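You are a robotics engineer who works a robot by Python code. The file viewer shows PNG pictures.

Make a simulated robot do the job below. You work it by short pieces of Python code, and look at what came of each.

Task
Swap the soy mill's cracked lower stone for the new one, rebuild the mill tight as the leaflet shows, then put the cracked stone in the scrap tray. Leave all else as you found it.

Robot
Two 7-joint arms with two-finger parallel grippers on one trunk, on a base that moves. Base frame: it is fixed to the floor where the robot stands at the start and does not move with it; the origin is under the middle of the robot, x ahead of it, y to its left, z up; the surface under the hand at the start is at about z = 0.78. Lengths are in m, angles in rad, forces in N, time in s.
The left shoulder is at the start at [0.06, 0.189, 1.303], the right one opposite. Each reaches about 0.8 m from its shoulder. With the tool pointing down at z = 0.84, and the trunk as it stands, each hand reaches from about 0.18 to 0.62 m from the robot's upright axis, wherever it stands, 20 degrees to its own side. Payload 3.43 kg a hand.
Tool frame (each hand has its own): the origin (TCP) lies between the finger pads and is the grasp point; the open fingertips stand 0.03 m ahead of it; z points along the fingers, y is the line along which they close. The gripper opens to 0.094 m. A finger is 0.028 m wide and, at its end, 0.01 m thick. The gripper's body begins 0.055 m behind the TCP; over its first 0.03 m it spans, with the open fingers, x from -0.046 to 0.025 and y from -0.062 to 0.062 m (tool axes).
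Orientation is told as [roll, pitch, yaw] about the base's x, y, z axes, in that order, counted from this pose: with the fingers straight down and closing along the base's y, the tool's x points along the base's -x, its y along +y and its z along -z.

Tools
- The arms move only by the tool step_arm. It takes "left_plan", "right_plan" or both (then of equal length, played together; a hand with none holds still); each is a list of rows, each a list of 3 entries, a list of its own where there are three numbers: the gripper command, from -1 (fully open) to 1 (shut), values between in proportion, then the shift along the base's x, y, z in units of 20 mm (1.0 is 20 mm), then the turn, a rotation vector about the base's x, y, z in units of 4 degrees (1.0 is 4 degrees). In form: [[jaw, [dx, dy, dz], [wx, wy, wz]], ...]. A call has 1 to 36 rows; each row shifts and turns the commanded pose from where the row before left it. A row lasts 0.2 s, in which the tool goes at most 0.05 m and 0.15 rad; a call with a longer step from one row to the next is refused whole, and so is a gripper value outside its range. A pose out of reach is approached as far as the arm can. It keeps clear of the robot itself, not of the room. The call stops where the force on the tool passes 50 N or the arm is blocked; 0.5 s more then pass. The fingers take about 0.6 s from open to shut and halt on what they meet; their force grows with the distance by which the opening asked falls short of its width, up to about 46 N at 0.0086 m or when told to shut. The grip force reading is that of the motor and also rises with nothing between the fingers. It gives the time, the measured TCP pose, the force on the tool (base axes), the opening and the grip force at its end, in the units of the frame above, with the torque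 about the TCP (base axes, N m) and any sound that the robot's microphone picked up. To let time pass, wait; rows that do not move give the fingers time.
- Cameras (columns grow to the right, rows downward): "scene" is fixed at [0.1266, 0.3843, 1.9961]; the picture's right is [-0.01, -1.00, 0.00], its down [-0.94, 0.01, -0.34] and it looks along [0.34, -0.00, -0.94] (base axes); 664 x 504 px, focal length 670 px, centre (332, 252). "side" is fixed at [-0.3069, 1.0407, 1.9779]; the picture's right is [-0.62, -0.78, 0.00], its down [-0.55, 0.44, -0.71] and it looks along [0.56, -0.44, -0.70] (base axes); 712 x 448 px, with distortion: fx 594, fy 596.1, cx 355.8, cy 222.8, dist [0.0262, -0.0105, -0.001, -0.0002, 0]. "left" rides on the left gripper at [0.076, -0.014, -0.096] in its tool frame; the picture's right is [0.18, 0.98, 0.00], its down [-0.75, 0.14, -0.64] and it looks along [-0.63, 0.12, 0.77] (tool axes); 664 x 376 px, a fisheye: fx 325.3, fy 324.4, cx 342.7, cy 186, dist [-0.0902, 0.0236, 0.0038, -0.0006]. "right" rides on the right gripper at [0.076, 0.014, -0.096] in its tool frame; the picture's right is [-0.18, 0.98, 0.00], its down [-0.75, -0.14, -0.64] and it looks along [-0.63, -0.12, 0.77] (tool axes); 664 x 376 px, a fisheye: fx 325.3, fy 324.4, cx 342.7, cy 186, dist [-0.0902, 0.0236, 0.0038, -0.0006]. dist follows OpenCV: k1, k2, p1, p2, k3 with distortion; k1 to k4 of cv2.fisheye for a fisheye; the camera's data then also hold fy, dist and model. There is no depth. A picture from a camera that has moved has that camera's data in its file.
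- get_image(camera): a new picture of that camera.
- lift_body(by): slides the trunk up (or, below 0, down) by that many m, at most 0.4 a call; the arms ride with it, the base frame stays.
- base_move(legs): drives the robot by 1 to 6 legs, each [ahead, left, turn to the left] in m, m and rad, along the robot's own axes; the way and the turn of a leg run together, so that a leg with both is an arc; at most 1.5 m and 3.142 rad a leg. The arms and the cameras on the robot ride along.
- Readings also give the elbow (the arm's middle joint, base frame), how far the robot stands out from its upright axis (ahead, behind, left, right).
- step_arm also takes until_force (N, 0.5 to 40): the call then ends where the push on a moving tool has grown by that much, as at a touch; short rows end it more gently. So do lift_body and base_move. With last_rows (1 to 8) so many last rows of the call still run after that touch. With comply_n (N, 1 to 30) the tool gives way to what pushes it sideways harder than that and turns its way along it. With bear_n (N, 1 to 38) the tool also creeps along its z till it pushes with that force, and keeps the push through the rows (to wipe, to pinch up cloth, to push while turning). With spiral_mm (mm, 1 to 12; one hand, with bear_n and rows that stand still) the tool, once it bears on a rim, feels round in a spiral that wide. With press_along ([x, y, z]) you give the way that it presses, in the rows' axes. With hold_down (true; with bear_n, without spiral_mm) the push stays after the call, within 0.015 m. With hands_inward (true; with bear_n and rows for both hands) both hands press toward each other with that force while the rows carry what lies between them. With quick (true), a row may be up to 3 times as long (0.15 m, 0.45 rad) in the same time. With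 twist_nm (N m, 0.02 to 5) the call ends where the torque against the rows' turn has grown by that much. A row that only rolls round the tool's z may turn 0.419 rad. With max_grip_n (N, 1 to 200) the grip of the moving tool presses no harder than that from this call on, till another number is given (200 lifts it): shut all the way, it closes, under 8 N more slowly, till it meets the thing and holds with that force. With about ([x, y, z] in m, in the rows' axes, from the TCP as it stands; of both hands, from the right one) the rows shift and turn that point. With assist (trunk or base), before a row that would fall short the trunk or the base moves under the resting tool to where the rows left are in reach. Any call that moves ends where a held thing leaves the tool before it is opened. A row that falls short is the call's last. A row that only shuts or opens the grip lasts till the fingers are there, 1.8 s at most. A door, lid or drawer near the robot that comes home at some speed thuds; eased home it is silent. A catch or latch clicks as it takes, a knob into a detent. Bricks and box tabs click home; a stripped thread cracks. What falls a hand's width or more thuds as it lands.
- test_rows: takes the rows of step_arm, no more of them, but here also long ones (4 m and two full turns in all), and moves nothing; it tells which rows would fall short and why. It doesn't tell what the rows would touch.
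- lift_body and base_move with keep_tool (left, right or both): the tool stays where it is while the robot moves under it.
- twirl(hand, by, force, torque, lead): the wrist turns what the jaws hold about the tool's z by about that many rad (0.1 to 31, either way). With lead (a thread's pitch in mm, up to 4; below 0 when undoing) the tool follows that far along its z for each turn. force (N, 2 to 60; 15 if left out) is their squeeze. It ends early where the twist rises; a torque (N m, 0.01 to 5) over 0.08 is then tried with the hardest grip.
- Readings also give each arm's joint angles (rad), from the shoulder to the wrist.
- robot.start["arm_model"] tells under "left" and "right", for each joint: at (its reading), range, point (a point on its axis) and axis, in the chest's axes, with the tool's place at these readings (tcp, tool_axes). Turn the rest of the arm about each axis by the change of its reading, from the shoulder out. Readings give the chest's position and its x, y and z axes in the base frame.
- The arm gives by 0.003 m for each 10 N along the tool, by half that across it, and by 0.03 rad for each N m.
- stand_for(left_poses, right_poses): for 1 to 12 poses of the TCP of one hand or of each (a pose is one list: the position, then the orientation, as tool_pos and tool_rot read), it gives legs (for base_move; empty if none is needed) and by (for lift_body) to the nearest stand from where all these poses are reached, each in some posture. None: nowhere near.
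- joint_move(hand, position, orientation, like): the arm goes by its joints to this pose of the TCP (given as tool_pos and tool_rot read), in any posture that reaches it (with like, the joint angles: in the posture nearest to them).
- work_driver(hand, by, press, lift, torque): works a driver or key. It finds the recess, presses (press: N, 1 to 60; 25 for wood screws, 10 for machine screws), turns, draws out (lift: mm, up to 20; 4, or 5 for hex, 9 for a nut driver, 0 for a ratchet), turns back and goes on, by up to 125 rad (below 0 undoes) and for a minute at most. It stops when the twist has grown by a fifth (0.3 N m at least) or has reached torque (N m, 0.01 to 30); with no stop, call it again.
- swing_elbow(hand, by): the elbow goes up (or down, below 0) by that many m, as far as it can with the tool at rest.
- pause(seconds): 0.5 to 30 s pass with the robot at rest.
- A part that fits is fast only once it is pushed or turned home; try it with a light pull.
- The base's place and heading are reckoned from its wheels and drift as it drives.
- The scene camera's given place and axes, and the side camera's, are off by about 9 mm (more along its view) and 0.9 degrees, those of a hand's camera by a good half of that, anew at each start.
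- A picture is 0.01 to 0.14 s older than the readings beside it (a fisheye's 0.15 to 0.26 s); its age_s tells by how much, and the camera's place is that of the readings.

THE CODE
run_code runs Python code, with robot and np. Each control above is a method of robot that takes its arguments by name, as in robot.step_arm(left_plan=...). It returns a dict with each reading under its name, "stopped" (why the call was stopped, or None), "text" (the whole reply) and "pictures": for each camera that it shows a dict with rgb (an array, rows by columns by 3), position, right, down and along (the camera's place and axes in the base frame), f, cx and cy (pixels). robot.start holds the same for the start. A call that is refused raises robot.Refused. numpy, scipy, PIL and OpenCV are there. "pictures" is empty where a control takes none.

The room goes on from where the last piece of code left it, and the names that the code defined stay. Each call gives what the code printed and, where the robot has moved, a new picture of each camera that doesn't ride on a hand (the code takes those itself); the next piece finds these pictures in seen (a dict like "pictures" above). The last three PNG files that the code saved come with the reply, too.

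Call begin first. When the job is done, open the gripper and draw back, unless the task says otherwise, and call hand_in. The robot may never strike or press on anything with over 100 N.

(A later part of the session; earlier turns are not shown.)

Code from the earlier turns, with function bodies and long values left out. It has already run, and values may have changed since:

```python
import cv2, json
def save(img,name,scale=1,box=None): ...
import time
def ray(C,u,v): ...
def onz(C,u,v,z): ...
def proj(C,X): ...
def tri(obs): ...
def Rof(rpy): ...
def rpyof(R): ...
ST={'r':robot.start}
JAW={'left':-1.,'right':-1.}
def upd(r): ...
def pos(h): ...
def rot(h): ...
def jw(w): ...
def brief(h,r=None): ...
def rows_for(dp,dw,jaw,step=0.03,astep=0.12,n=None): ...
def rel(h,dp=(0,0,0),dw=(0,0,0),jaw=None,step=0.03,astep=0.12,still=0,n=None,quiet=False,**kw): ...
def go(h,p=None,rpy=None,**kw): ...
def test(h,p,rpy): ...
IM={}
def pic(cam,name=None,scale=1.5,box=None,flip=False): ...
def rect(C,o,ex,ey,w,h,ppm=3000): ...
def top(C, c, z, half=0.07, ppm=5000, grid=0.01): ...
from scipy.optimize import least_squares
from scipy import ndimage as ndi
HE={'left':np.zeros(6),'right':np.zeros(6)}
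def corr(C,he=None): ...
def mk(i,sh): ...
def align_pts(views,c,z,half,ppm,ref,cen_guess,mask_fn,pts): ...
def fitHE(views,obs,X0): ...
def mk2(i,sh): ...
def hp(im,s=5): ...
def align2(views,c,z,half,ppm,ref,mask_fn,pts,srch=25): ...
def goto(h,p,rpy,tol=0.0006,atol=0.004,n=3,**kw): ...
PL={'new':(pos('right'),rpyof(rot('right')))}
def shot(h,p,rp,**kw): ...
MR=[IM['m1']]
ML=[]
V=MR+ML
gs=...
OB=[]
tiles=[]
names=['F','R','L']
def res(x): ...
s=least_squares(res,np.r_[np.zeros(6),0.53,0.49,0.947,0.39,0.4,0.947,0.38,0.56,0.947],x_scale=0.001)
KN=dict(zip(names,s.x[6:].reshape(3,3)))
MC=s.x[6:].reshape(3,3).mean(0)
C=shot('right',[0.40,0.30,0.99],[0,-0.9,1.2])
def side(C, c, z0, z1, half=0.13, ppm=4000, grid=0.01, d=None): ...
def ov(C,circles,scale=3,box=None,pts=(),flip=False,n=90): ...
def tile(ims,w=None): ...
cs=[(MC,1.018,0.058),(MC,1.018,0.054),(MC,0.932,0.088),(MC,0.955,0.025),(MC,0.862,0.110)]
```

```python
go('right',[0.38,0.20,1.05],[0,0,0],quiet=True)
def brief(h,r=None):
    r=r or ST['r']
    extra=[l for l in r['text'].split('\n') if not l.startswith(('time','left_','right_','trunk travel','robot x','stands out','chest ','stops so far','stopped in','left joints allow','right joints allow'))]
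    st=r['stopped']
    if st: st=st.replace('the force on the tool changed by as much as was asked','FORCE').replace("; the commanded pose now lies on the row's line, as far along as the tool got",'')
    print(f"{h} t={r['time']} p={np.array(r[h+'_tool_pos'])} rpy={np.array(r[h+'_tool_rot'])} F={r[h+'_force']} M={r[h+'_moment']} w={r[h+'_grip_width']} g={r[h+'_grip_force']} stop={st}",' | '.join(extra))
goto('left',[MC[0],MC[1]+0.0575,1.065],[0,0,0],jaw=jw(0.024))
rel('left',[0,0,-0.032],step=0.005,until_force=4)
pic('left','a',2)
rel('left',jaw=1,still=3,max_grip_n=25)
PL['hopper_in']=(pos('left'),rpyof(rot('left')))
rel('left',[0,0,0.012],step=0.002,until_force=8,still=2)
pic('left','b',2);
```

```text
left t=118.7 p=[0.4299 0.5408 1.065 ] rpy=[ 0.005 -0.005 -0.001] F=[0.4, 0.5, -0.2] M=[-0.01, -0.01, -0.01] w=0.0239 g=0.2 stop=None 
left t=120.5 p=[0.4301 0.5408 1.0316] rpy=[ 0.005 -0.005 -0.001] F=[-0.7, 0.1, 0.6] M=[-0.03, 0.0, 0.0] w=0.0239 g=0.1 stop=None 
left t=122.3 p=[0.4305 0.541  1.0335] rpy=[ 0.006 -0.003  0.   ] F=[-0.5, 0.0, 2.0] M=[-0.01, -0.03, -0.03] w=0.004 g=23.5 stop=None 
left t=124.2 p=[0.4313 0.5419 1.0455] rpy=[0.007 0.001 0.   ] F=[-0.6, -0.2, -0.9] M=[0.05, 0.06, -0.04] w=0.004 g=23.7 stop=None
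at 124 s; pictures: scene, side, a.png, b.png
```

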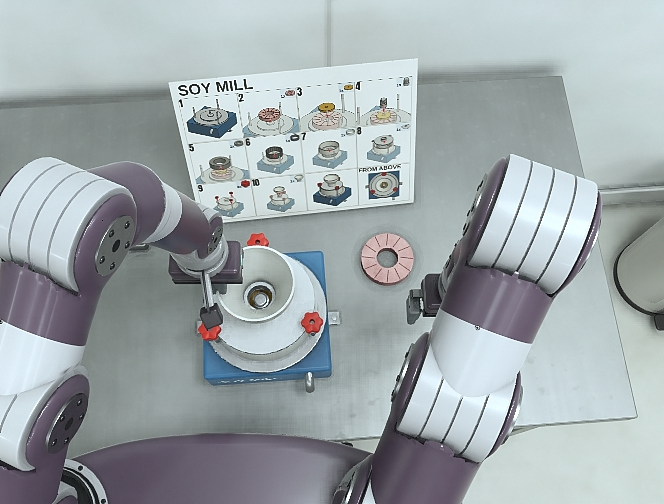

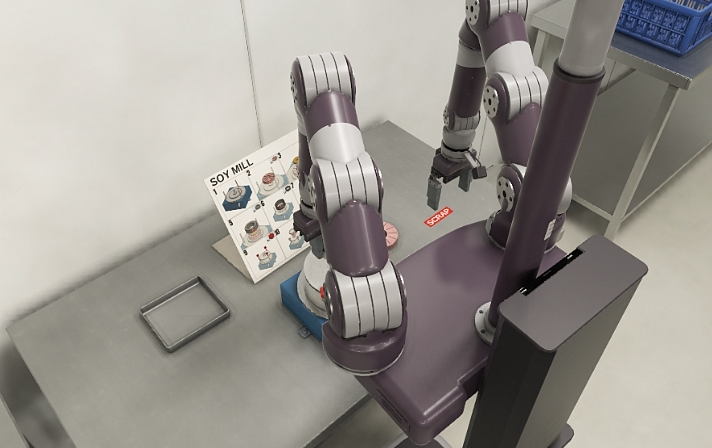

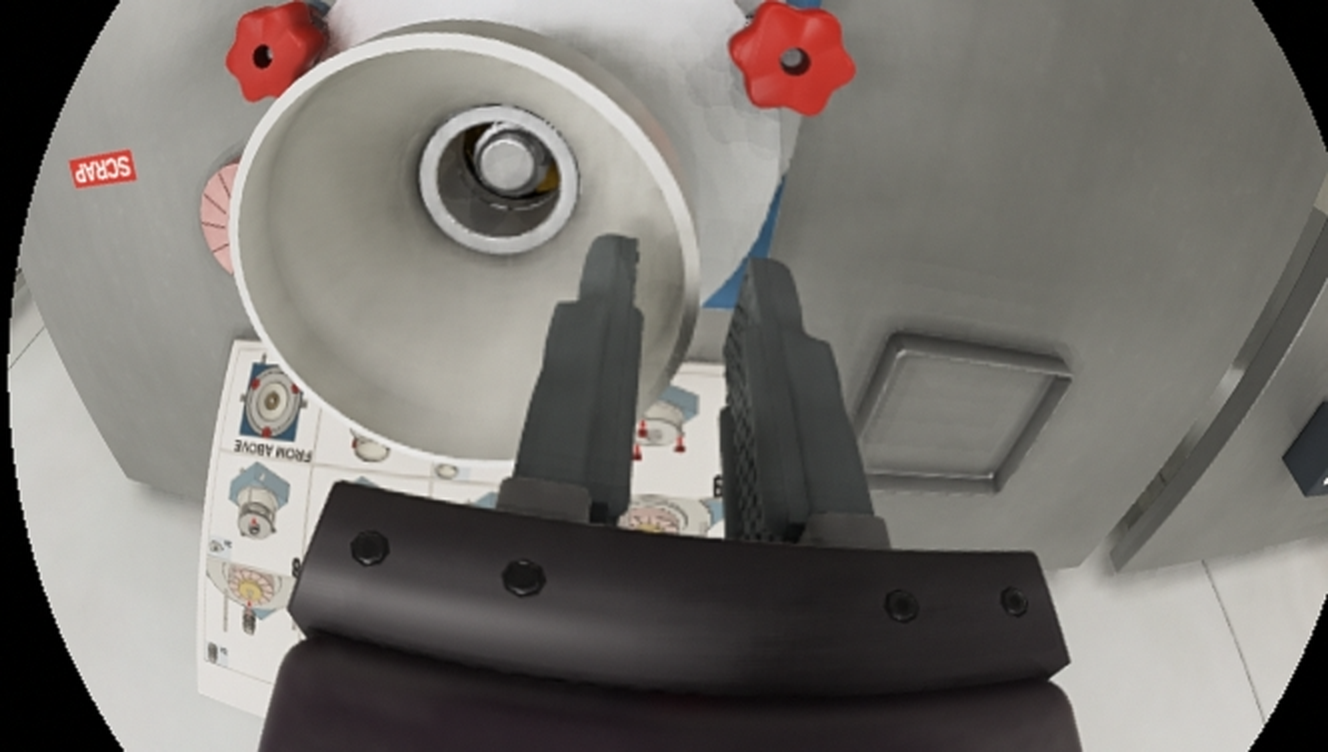

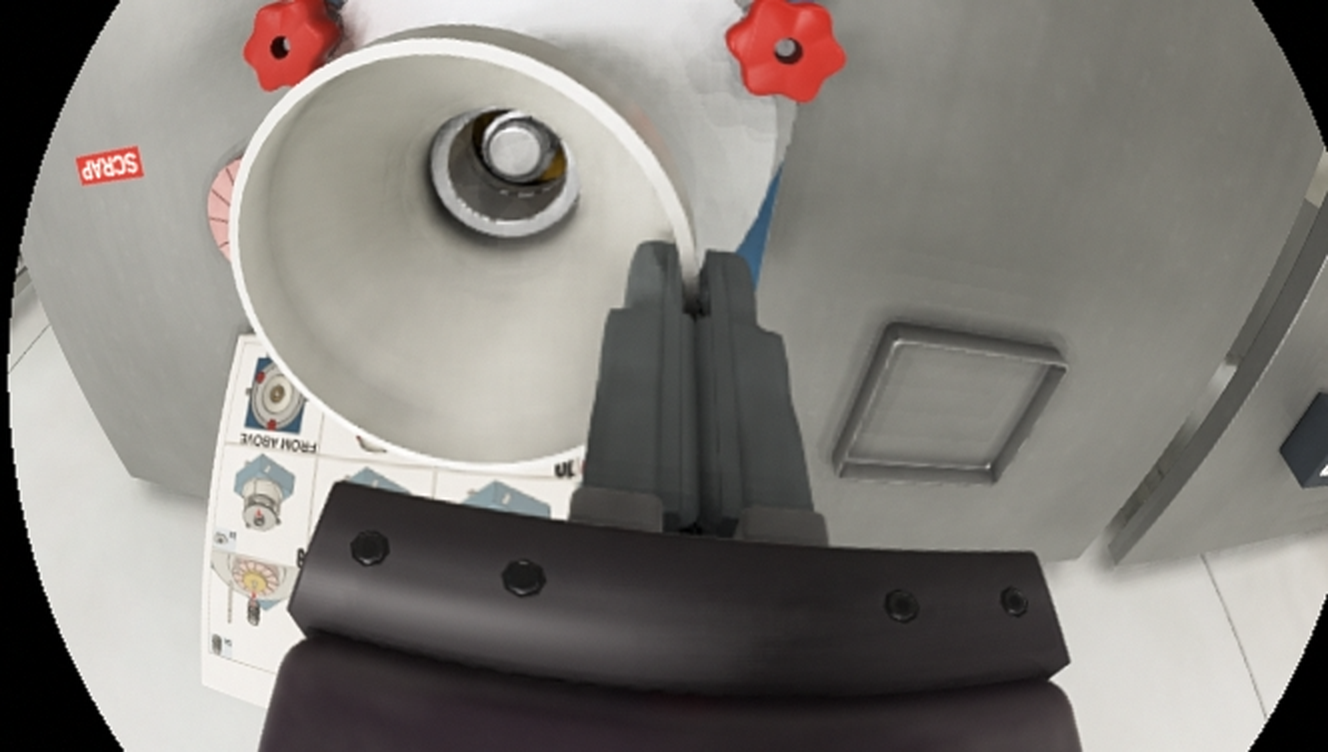

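```python
rel('left',[0,0,0.025],step=0.004,until_force=8)
rel('left',[0,0,0.03],step=0.01,quiet=True)
IM['hop_hold']=pic('left')
go('left',[0.485,0.985,1.05],[0,0,0],step=0.025,quiet=True)
goto('left',[0.485,0.985,0.895],[0,0,0],step=0.02)
rel('left',[0,0,-0.022],step=0.002,until_force=2.5)
pic('left','a',2);
```

```text
left t=126.0 p=[0.4308 0.5408 1.0682] rpy=[ 0.007 -0.001  0.   ] F=[-0.5, -1.0, -0.8] M=[0.01, 0.01, 0.02] w=0.004 g=24.0 stop=None 
left t=135.5 p=[0.4851 0.9867 0.8951] rpy=[-0.004 -0.001 -0.002] F=[-0.2, 0.4, -1.1] M=[0.01, 0.0, 0.0] w=0.004 g=24.0 stop=None 
left t=138.2 p=[0.4838 0.9853 0.8791] rpy=[-0.006 -0.001 -0.002] F=[-0.8, -0.3, 0.6] M=[0.03, 0.03, 0.0] w=0.004 g=24.3 stop=stopped in row 11 (left hand): FORCE
at 138 s; pictures: scene, side, a.png
```

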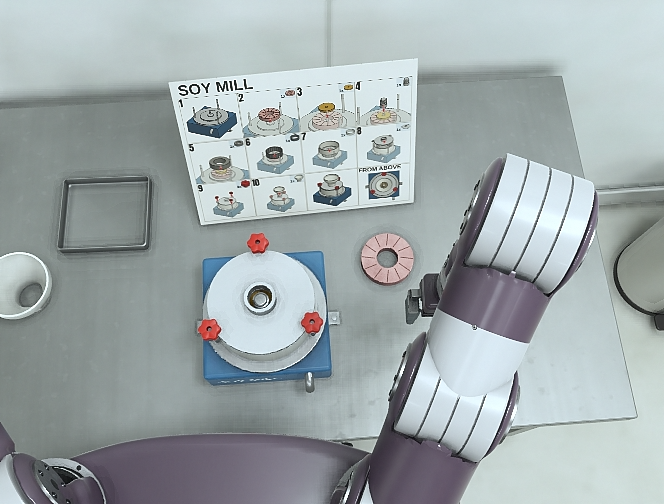

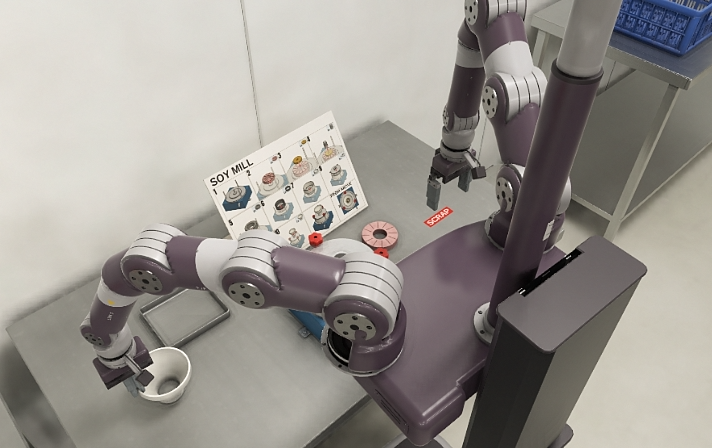

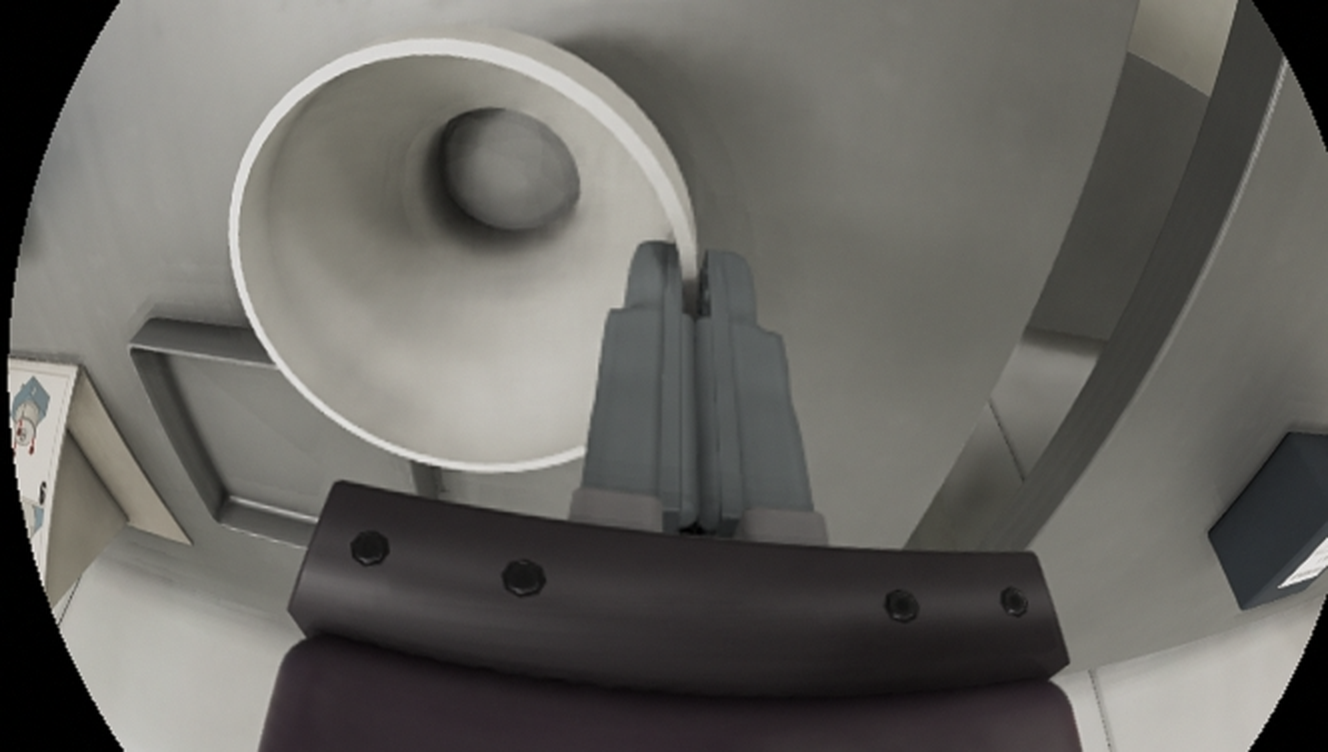

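```python
rel('left',jaw=jw(0.024),still=3)
PL['hopper']=(pos('left'),rpyof(rot('left')))
rel('left',[0,0,0.05],step=0.01,quiet=True)
IM['hop_tab']=pic('left')
go('left',[0.40,0.80,1.08],[0,0,0],quiet=True,jaw=-1)
go('right',[0.40,0.40,1.06],[0,0,0],quiet=True)
C=shot('right',[0.385,0.48,1.09],[0,0,0]);IM['k0']=C
def lobes(C,c,z,r0=0.012,r1=0.022,show=False):
    C=corr(C);a=np.linspace(0,2*np.pi,180,endpoint=False);rr=np.linspace(r0,r1,41)
    A,R_=np.meshgrid(a,rr,indexing='ij')
    X=np.stack([c[0]+R_*np.cos(A),c[1]+R_*np.sin(A),np.full(A.shape,z)],-1)
    uv=proj(C,X.reshape(-1,3)).reshape(A.shape+(2,)).astype(np.float32)
    im=cv2.remap(np.ascontiguousarray(C['rgb']),uv[...,0],uv[...,1],cv2.INTER_LINEAR).astype(float)
    red=((im[...,0]-im[...,1])>45);rad=r0+red.sum(1)*(rr[1]-rr[0])
    f=(rad*np.exp(1j*6*a)).mean()
    return np.angle(f)/6, rad.mean(), 2*abs(f)
for k in names: print(k,lobes(C,KN[k],0.955))
save(tile([top(corr(C),KN[k],0.955,0.03,7000) for k in names]),'a.png')
save(C['rgb'][::-1,::-1],'b.png',2)
```

```text
left t=139.3 p=[0.4841 0.9863 0.8776] rpy=[-0.006  0.001 -0.002] F=[-1.0, 0.4, 0.3] M=[0.05, 0.03, -0.03] w=0.0238 g=0.1 stop=None 
F (np.float64(-0.45878617835084895), np.float64(0.018987500000000008), np.float64(0.0007949843296037256))
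R (np.float64(-0.4685288792080629), np.float64(0.018150000000000006), np.float64(0.0011821359271178787))
L (np.float64(-0.4664174017749976), np.float64(0.01780694444444445), np.float64(0.0013116693057536235))
at 147 s; pictures: scene, side, a.png, b.png
```

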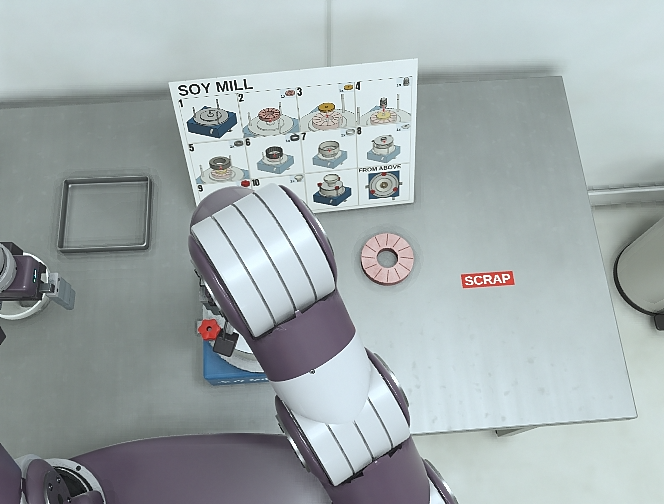

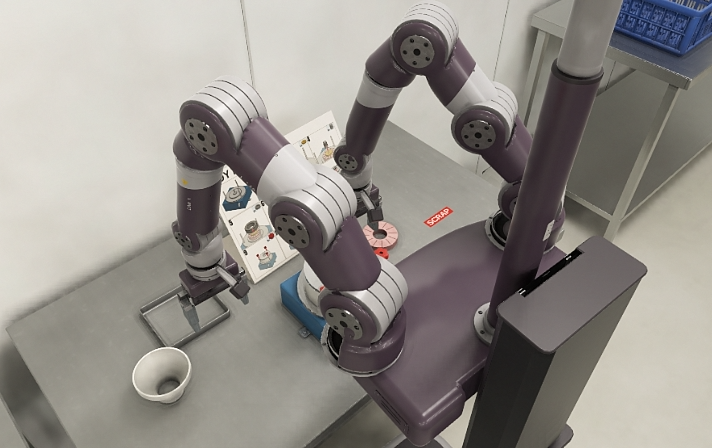

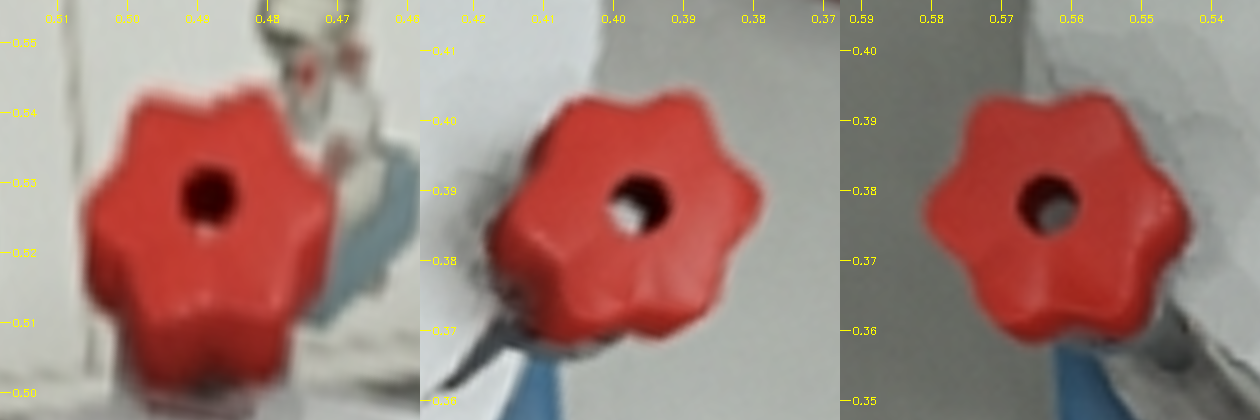

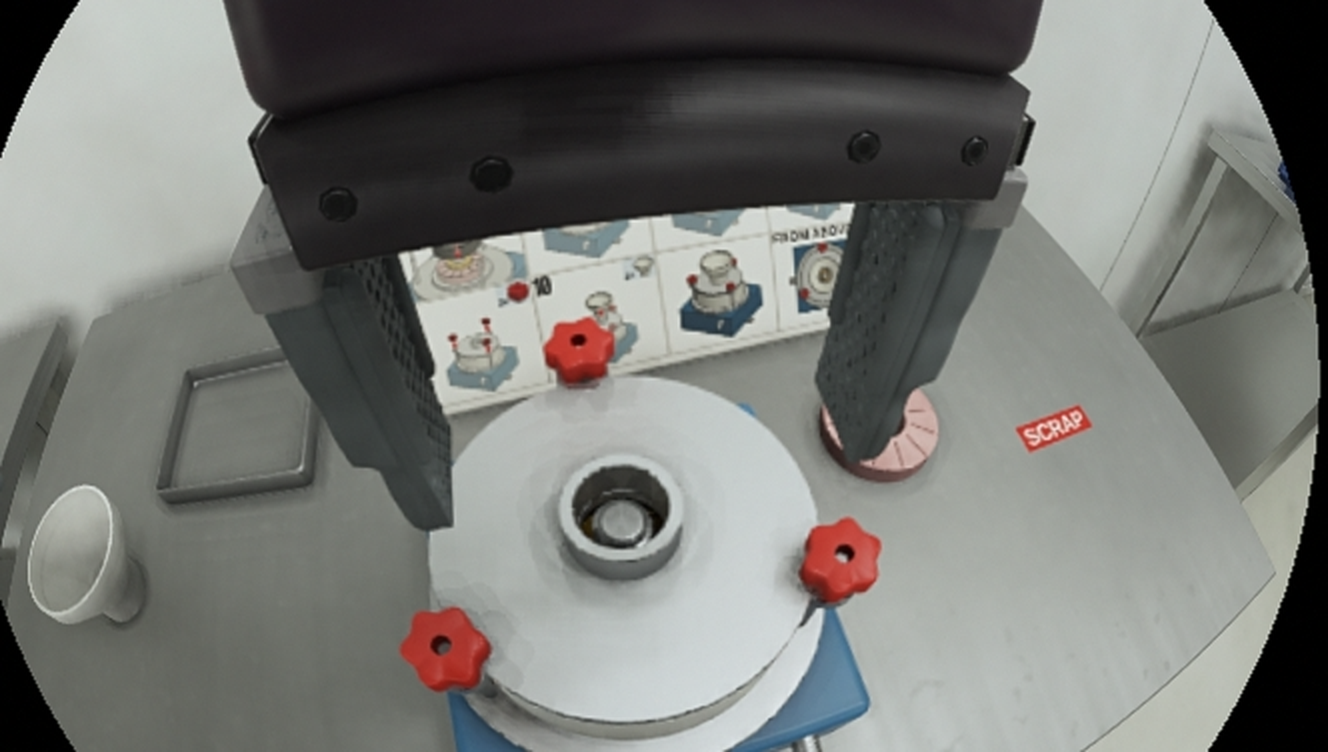

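```python
k='R';yaw=-0.466-np.pi/3
KX={k:MC[:2]+0.096*np.array([np.cos(a),np.sin(a)]) for k,a in zip(names,np.radians([3.3,-116.7,123.3]))}
print(KX)
goto('right',[*KX[k],1.0],[0,0,yaw],jaw=jw(0.048))
goto('right',[*KX[k],0.968],[0,0,yaw],step=0.005,until_force=5)
rel('right',jaw=1,still=3,max_grip_n=45)
pic('right','a',2)
for i in range(8):
    rel('right',dw=[0,0,0.04],still=0)
```

```text
{'F': array([0.5259, 0.4884]), 'R': array([0.387 , 0.3972]), 'L': array([0.3774, 0.5632])}
right t=153.9 p=[0.388  0.3964 1.0009] rpy=[ 0.001 -0.005 -1.515] F=[0.7, 0.3, -1.2] M=[-0.02, -0.02, 0.0] w=0.0483 g=0.1 stop=None 
right t=157.3 p=[0.3863 0.3968 0.9674] rpy=[-0.001  0.    -1.514] F=[-0.3, 0.0, 0.0] M=[0.01, -0.02, 0.03] w=0.0483 g=0.0 stop=None 
right t=158.5 p=[0.3879 0.3979 0.9699] rpy=[ 0.001  0.002 -1.514] F=[2.4, -3.4, 3.3] M=[-0.02, -0.03, 0.01] w=0.0294 g=45.6 stop=None 
right t=159.2 p=[0.3879 0.3979 0.9699] rpy=[ 0.     0.002 -1.485] F=[2.2, -2.5, 2.2] M=[-0.05, -0.01, -0.12] w=0.0294 g=46.1 stop=None 
right t=159.7 p=[0.388  0.3979 0.9699] rpy=[ 0.     0.    -1.443] F=[2.7, -2.4, 2.7] M=[-0.03, 0.01, -0.12] w=0.0294 g=46.0 stop=None 
right t=160.1 p=[0.388  0.3979 0.97  ] rpy=[-0.001  0.002 -1.404] F=[3.4, -2.8, 1.8] M=[-0.03, -0.03, -0.13] w=0.0294 g=46.1 stop=None 
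right t=160.5 p=[0.388  0.3979 0.97  ] rpy=[-0.001  0.003 -1.362] F=[2.5, -1.9, 2.1] M=[-0.01, -0.04, -0.09] w=0.0294 g=46.0 stop=None 
right t=160.9 p=[0.3881 0.3979 0.97  ] rpy=[-0.001  0.001 -1.323] F=[1.8, -3.2, 2.9] M=[-0.04, 0.0, -0.13] w=0.0294 g=46.0 stop=None 
right t=161.4 p=[0.3881 0.3979 0.97  ] rpy=[ 0.     0.    -1.281] F=[2.0, -0.2, 2.4] M=[0.04, 0.02, -0.06] w=0.0294 g=45.5 stop=None 
right t=161.8 p=[0.3882 0.398  0.97  ] rpy=[ 0.     0.    -1.241] F=[3.3, -2.3, 2.1] M=[-0.06, 0.03, -0.08] w=0.0294 g=46.2 stop=None 
right t=162.5 p=[0.3882 0.398  0.97  ] rpy=[ 0.     0.003 -1.199] F=[3.1, 0.0, 2.4] M=[-0.01, -0.04, -0.09] w=0.0294 g=46.5 stop=None
at 162 s; pictures: scene, side, a.png
```

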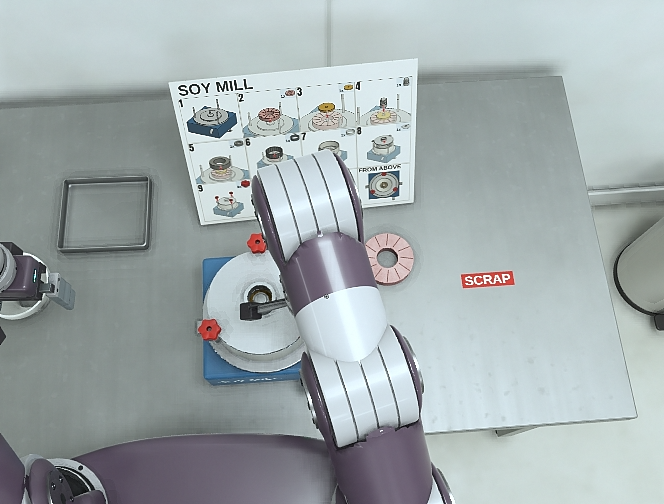

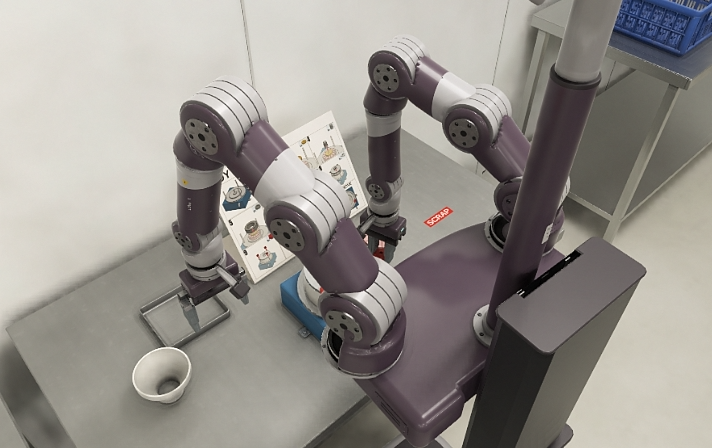

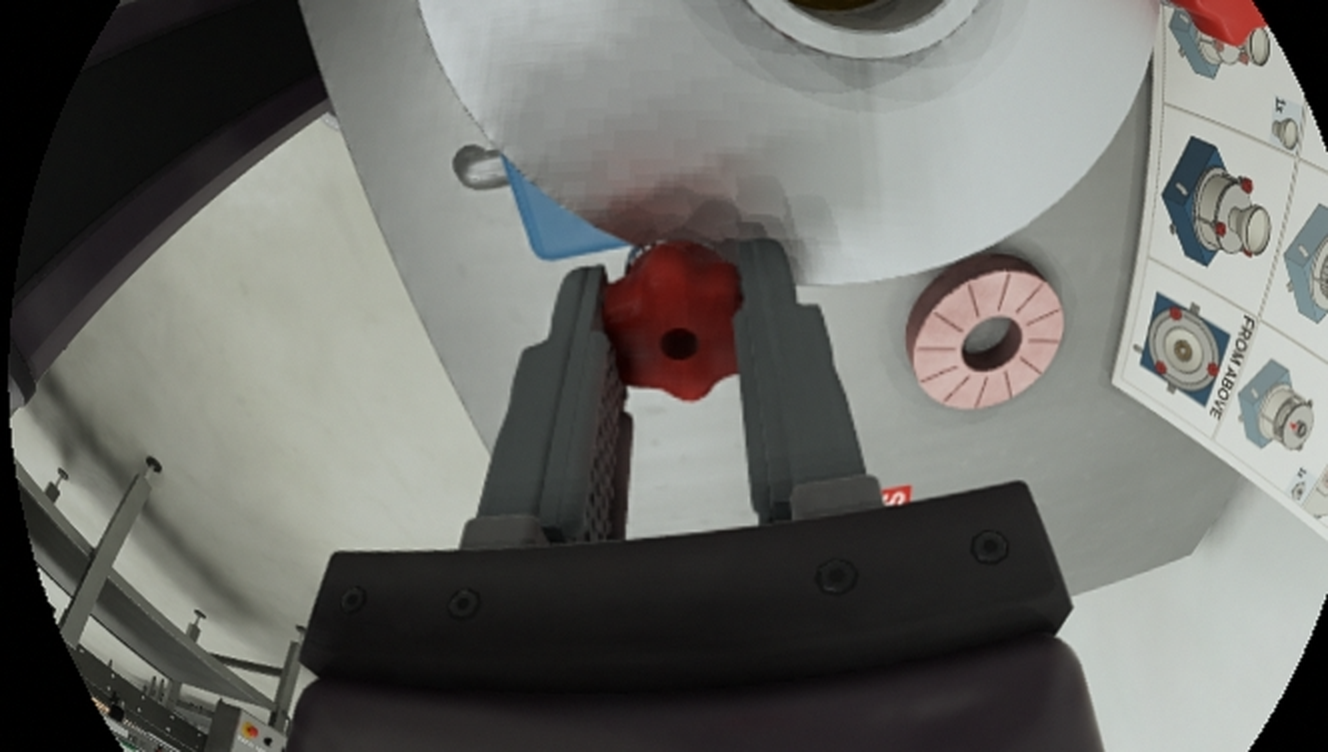

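```python
for i in range(4):
    rel('right',dw=[0,0,0.2],astep=0.1,still=2)
r=upd(robot.twirl(hand='right',by=-12.5,force=15,lead=-1.25));brief('right')
pic('right','a',2);
```

```text
right t=163.4 p=[0.3884 0.3981 0.97  ] rpy=[ 0.     0.    -0.997] F=[4.0, -3.1, 2.5] M=[0.0, -0.03, -0.06] w=0.0294 g=45.8 stop=None 
right t=164.2 p=[0.3889 0.3977 0.9693] rpy=[-0.002  0.    -0.794] F=[4.6, -2.3, 3.0] M=[-0.07, -0.05, -0.06] w=0.0294 g=45.8 stop=None 
right t=165.3 p=[0.389  0.3979 0.9694] rpy=[ 0.    -0.001 -0.594] F=[5.8, -0.7, 1.7] M=[-0.01, 0.01, -0.03] w=0.0294 g=46.0 stop=None 
right t=166.2 p=[0.3891 0.3981 0.9694] rpy=[-0.001  0.    -0.396] F=[5.7, -0.6, 1.7] M=[-0.03, -0.02, -0.06] w=0.0294 g=46.4 stop=None 
right t=213.8 p=[0.3878 0.399  0.9714] rpy=[ 0.008 -0.01   2.711] F=[0.9, 0.6, 0.0] M=[0.01, -0.02, -0.03] w=0.0459 g=0.0 stop=None fingers rolled: -12.497 | strokes: 5
at 214 s; pictures: scene, side, a.png
```

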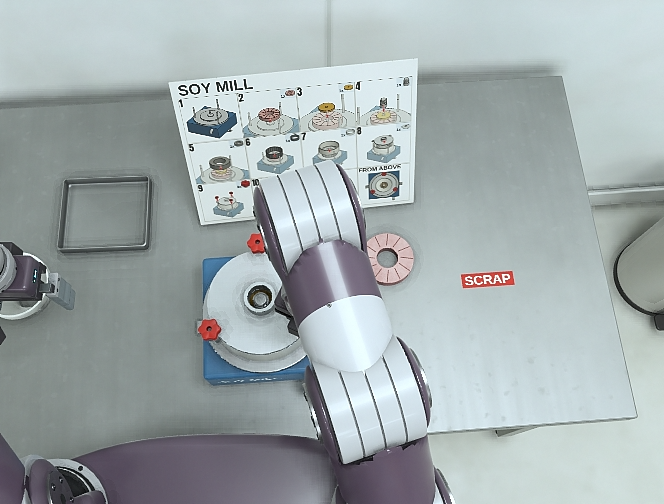

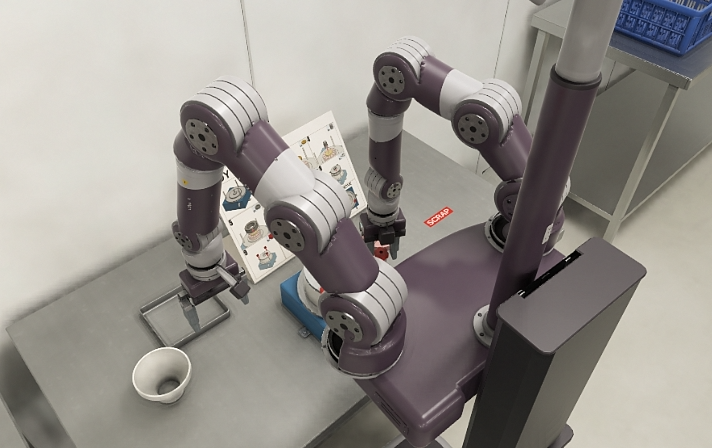

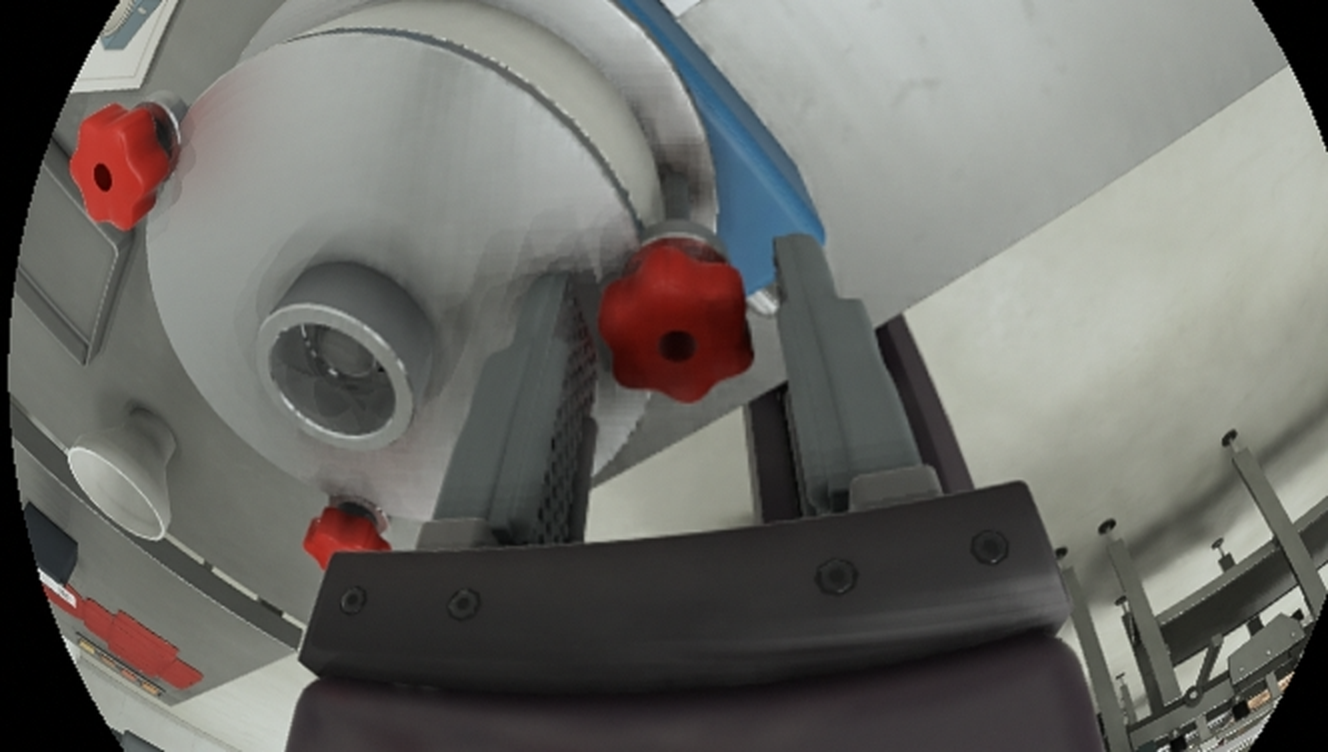

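```python
t0=time.time()
r=upd(robot.twirl(hand='right',by=-31,force=15,lead=-1.25));brief('right')
print(time.time()-t0)
pic('right','a',2);
```

```text
right t=235.6 p=[0.3889 0.3979 0.9778] rpy=[-0.012 -0.002 -0.601] F=[-0.6, 0.1, -1.2] M=[0.01, 0.01, -0.02] w=0.0298 g=13.2 stop=it has come off its thread and is still held fingers rolled: -6.109 | strokes: 3 | stopped: it has come off its thread and is still held
35.47957801818848
at 236 s; pictures: scene, side, a.png
```

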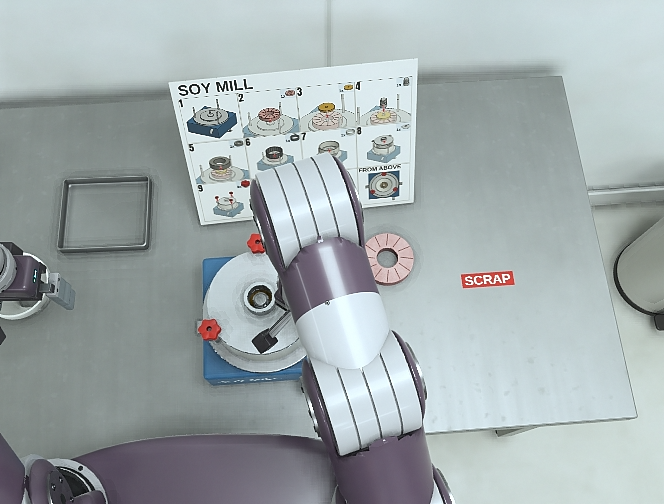

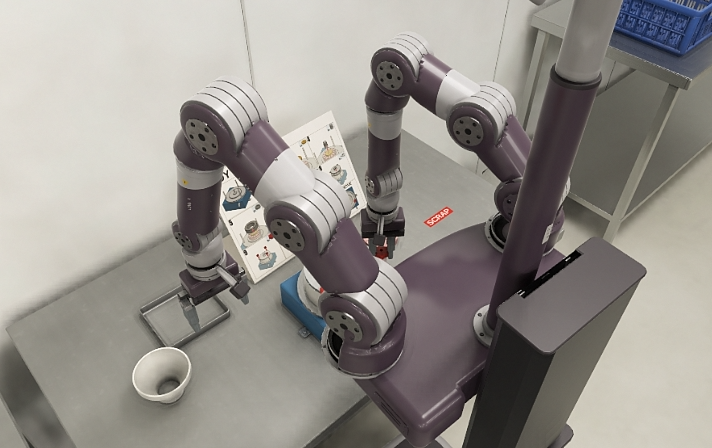

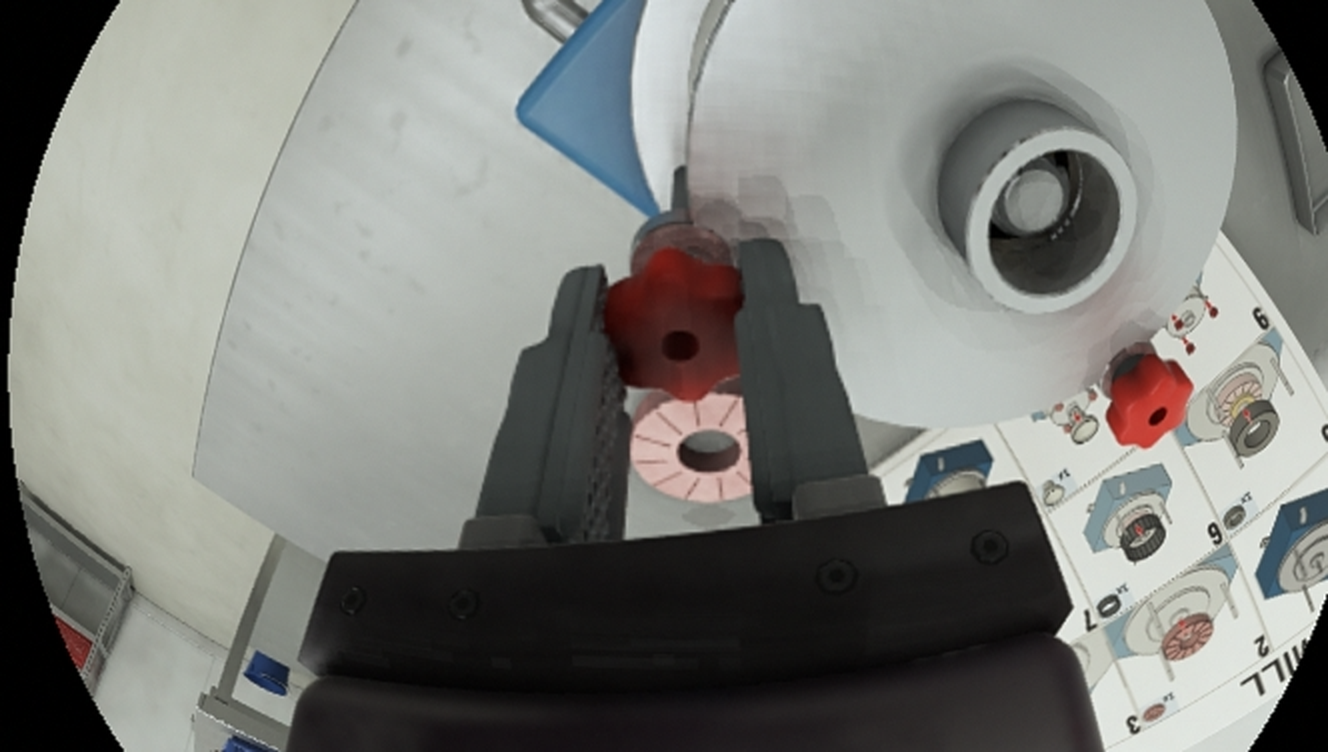

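```python
def stash_knob(k,xy,h='right'):
    JAW[h]=1
    PL['k'+k+'_off']=(pos(h),rpyof(rot(h)))
    r=rel(h,[0,0,0.02],step=0.003,until_force=6,max_grip_n=20)
    if r['stopped']: return
    rel(h,[0,0,0.03],step=0.015,quiet=True)
    IM['k'+k+'_hold']=pic(h)
    go(h,[*xy,1.02],[0,0,0],quiet=True)
    goto(h,[*xy,0.832],[0,0,0],step=0.025)
    r=rel(h,[0,0,-0.024],step=0.002,until_force=2.5)
    if not r['stopped']: print('no touch');return
    rel(h,jaw=jw(0.046),still=3)
    PL['k'+k]=(pos(h),rpyof(rot(h)))
    rel(h,[0,0,0.04],step=0.01,quiet=True)
    pic(h,'k'+k+'_tab',1.5)
stash_knob('R',[0.33,0.285])
save(IM['kR_hold']['rgb'],'b.png',2)
```

```text
right t=237.3 p=[0.3871 0.3981 0.9986] rpy=[-0.01  -0.002 -0.601] F=[0.2, -0.1, -0.7] M=[0.01, 0.0, -0.04] w=0.0298 g=17.9 stop=None 
far off [-0.0246 -0.0505 -0.1688]
right t=240.0 p=[0.3546 0.3355 1.0008] rpy=[-0.006  0.002 -0.303] F=[0.1, 1.5, -0.1] M=[0.0, 0.0, 0.0] w=0.0298 g=17.8 stop=None right hand out of reach, approached as far as the arm can: row 1 (row 1: joint 5, 7 at its end (1 is at the shoulder); short by 0.012 m and 0.052 rad)
right t=242.8 p=[0.3553 0.3363 0.9758] rpy=[-0.006  0.001 -0.303] F=[-0.1, -0.3, -0.3] M=[0.02, 0.02, 0.0] w=0.0298 g=17.6 stop=None 
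no touch
at 243 s; pictures: scene, side, b.png
```

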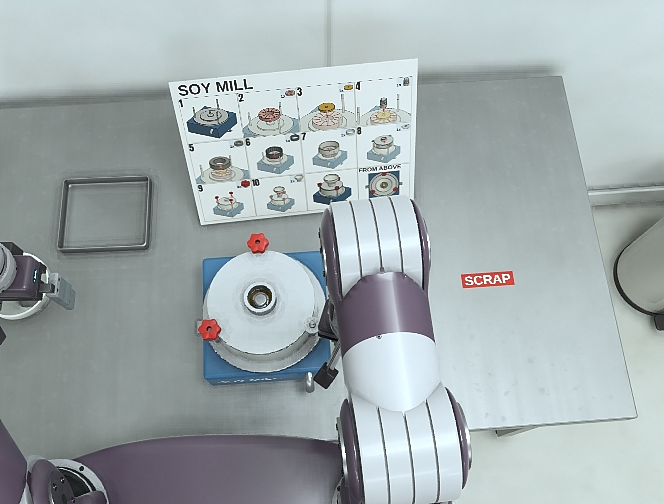

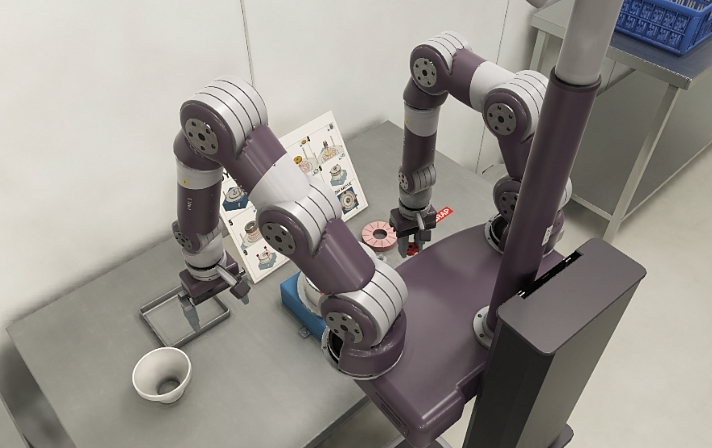

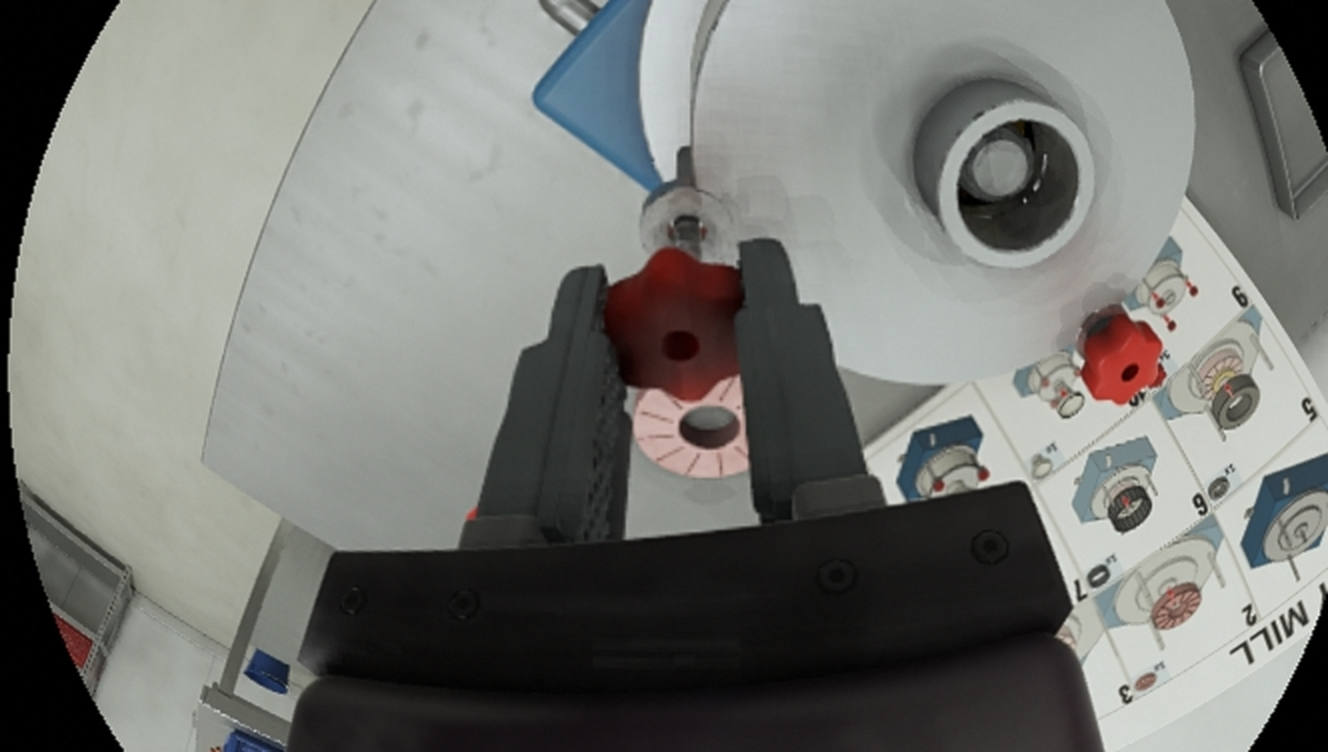

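```python
r=upd(robot.pause(seconds=0.5));print(r['text']);print(IM['kR_hold']['tp'],rpyof(IM['kR_hold']['tR']))
```

```text
time: 243.3
left_tool_pos: [0.3992, 0.7998, 1.0804]
left_tool_rot: [-0.002, -0.001, 0.002]
left_force: [0.4, 0.1, 0.5]
left_mean force: [-0.22, -0.33, 0.2]
left_moment: [0.0, -0.03, -0.02]
left_grip_width: 0.0939
left_grip_force: 0.0
left_joint angles: [0.374, 0.703, -0.206, 2.374, 0.003, 0.269, -0.375]
left_elbow: [0.2973, 0.7619, 1.5388]
right_tool_pos: [0.3554, 0.3363, 0.976]
right_tool_rot: [-0.006, 0.001, -0.303]
right_force: [-0.4, -0.6, -1.0]
right_mean force: [0.13, -0.31, 0.12]
right_moment: [0.0, -0.01, -0.02]
right_grip_width: 0.0298
right_grip_force: 17.9
right_joint angles: [-0.113, 0.387, 0.892, 1.88, -2.88, 0.019, -2.986]
right_elbow: [0.3253, 0.3351, 1.4537]
trunk travel left (down, up): [-0.865, 0.125]
robot x, y, heading: [0.0429, 0.4954, 0.0]
stands out: [0.405, 0.258, 0.366, 0.261]
chest position: [0.0456, 0.4973, 1.294]
chest axes: [[1.0, 0.0013, -0.0015], [-0.0013, 1.0, -0.0005], [0.0015, 0.0005, 1.0]]
stops so far: 1
[0.3866 0.3987 1.0015] [-0.009 -0.002 -0.6  ]
at 243 s; pictures: scene, side
```

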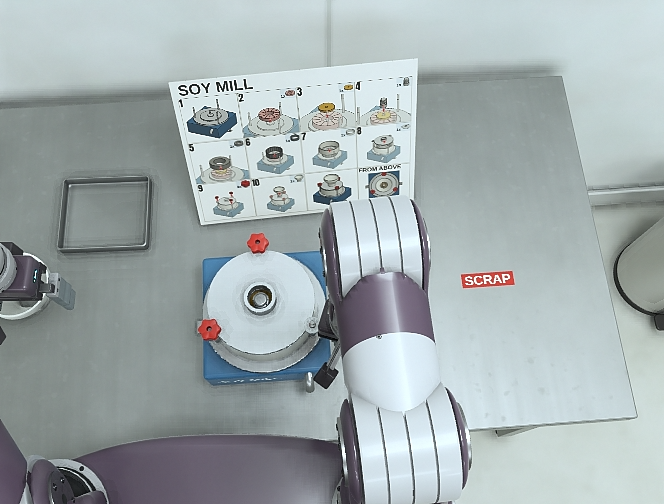

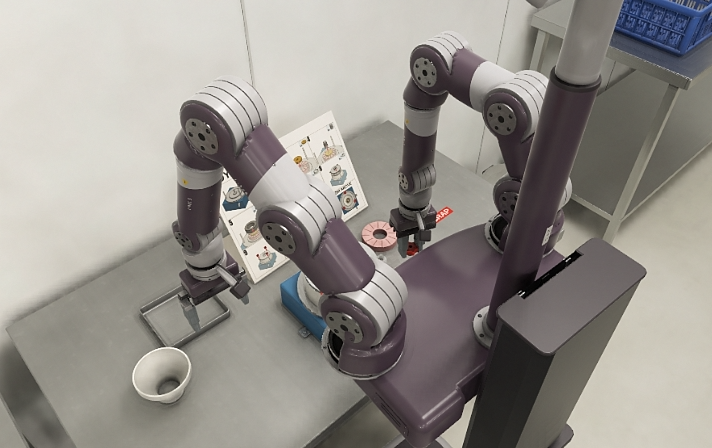

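```python
class Halt(Exception): pass
def rel(h,dp=(0,0,0),dw=(0,0,0),jaw=None,step=0.03,astep=0.12,still=0,n=None,quiet=False,touch=False,**kw):
    if jaw is not None: JAW[h]=jaw
    rows=rows_for(dp,dw,JAW[h],step,astep,n)+[[JAW[h],[0,0,0],[0,0,0]]]*still
    for i in range(0,len(rows),36):
        r=upd(robot.step_arm(**{h+'_plan':rows[i:i+36]},**kw))
        if r['stopped'] or 'out of reach' in r['text']: break
    bad=('out of reach' in r['text']) or (r['stopped'] and not touch)
    if not quiet or r['stopped'] or bad: brief(h)
    if bad: raise Halt('move stopped')
    return r
def J(h): return np.array(ST['r'][h+'_joint angles'])
rel('right',[0,-0.05,0],dw=[0,0,-0.3])
print(J('right'))
q=J('right').copy();q[4]=0;q[6]=0.1
r=upd(robot.joint_move(hand='right',position=[0.35,0.28,1.0],orientation=[0,0,0],like=list(map(float,q))));brief('right');print(J('right'))
pic('right','a',2);
```

```text
right t=244.4 p=[0.3566 0.2851 0.9733] rpy=[-0.007 -0.002 -0.597] F=[-0.3, 0.0, -0.6] M=[0.01, -0.04, 0.02] w=0.0298 g=18.0 stop=None 
[ 0.087  0.389  0.937  1.838 -2.845  0.023 -2.927]
right t=247.4 p=[0.3507 0.2808 1.001 ] rpy=[-0.001  0.007  0.   ] F=[0.0, 0.1, 0.6] M=[0.02, 0.01, -0.05] w=0.0298 g=17.8 stop=None 
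[ 0.115  0.349  0.841  1.962 -0.028 -0.007 -0.086]
at 247 s; pictures: scene, side, a.png
```

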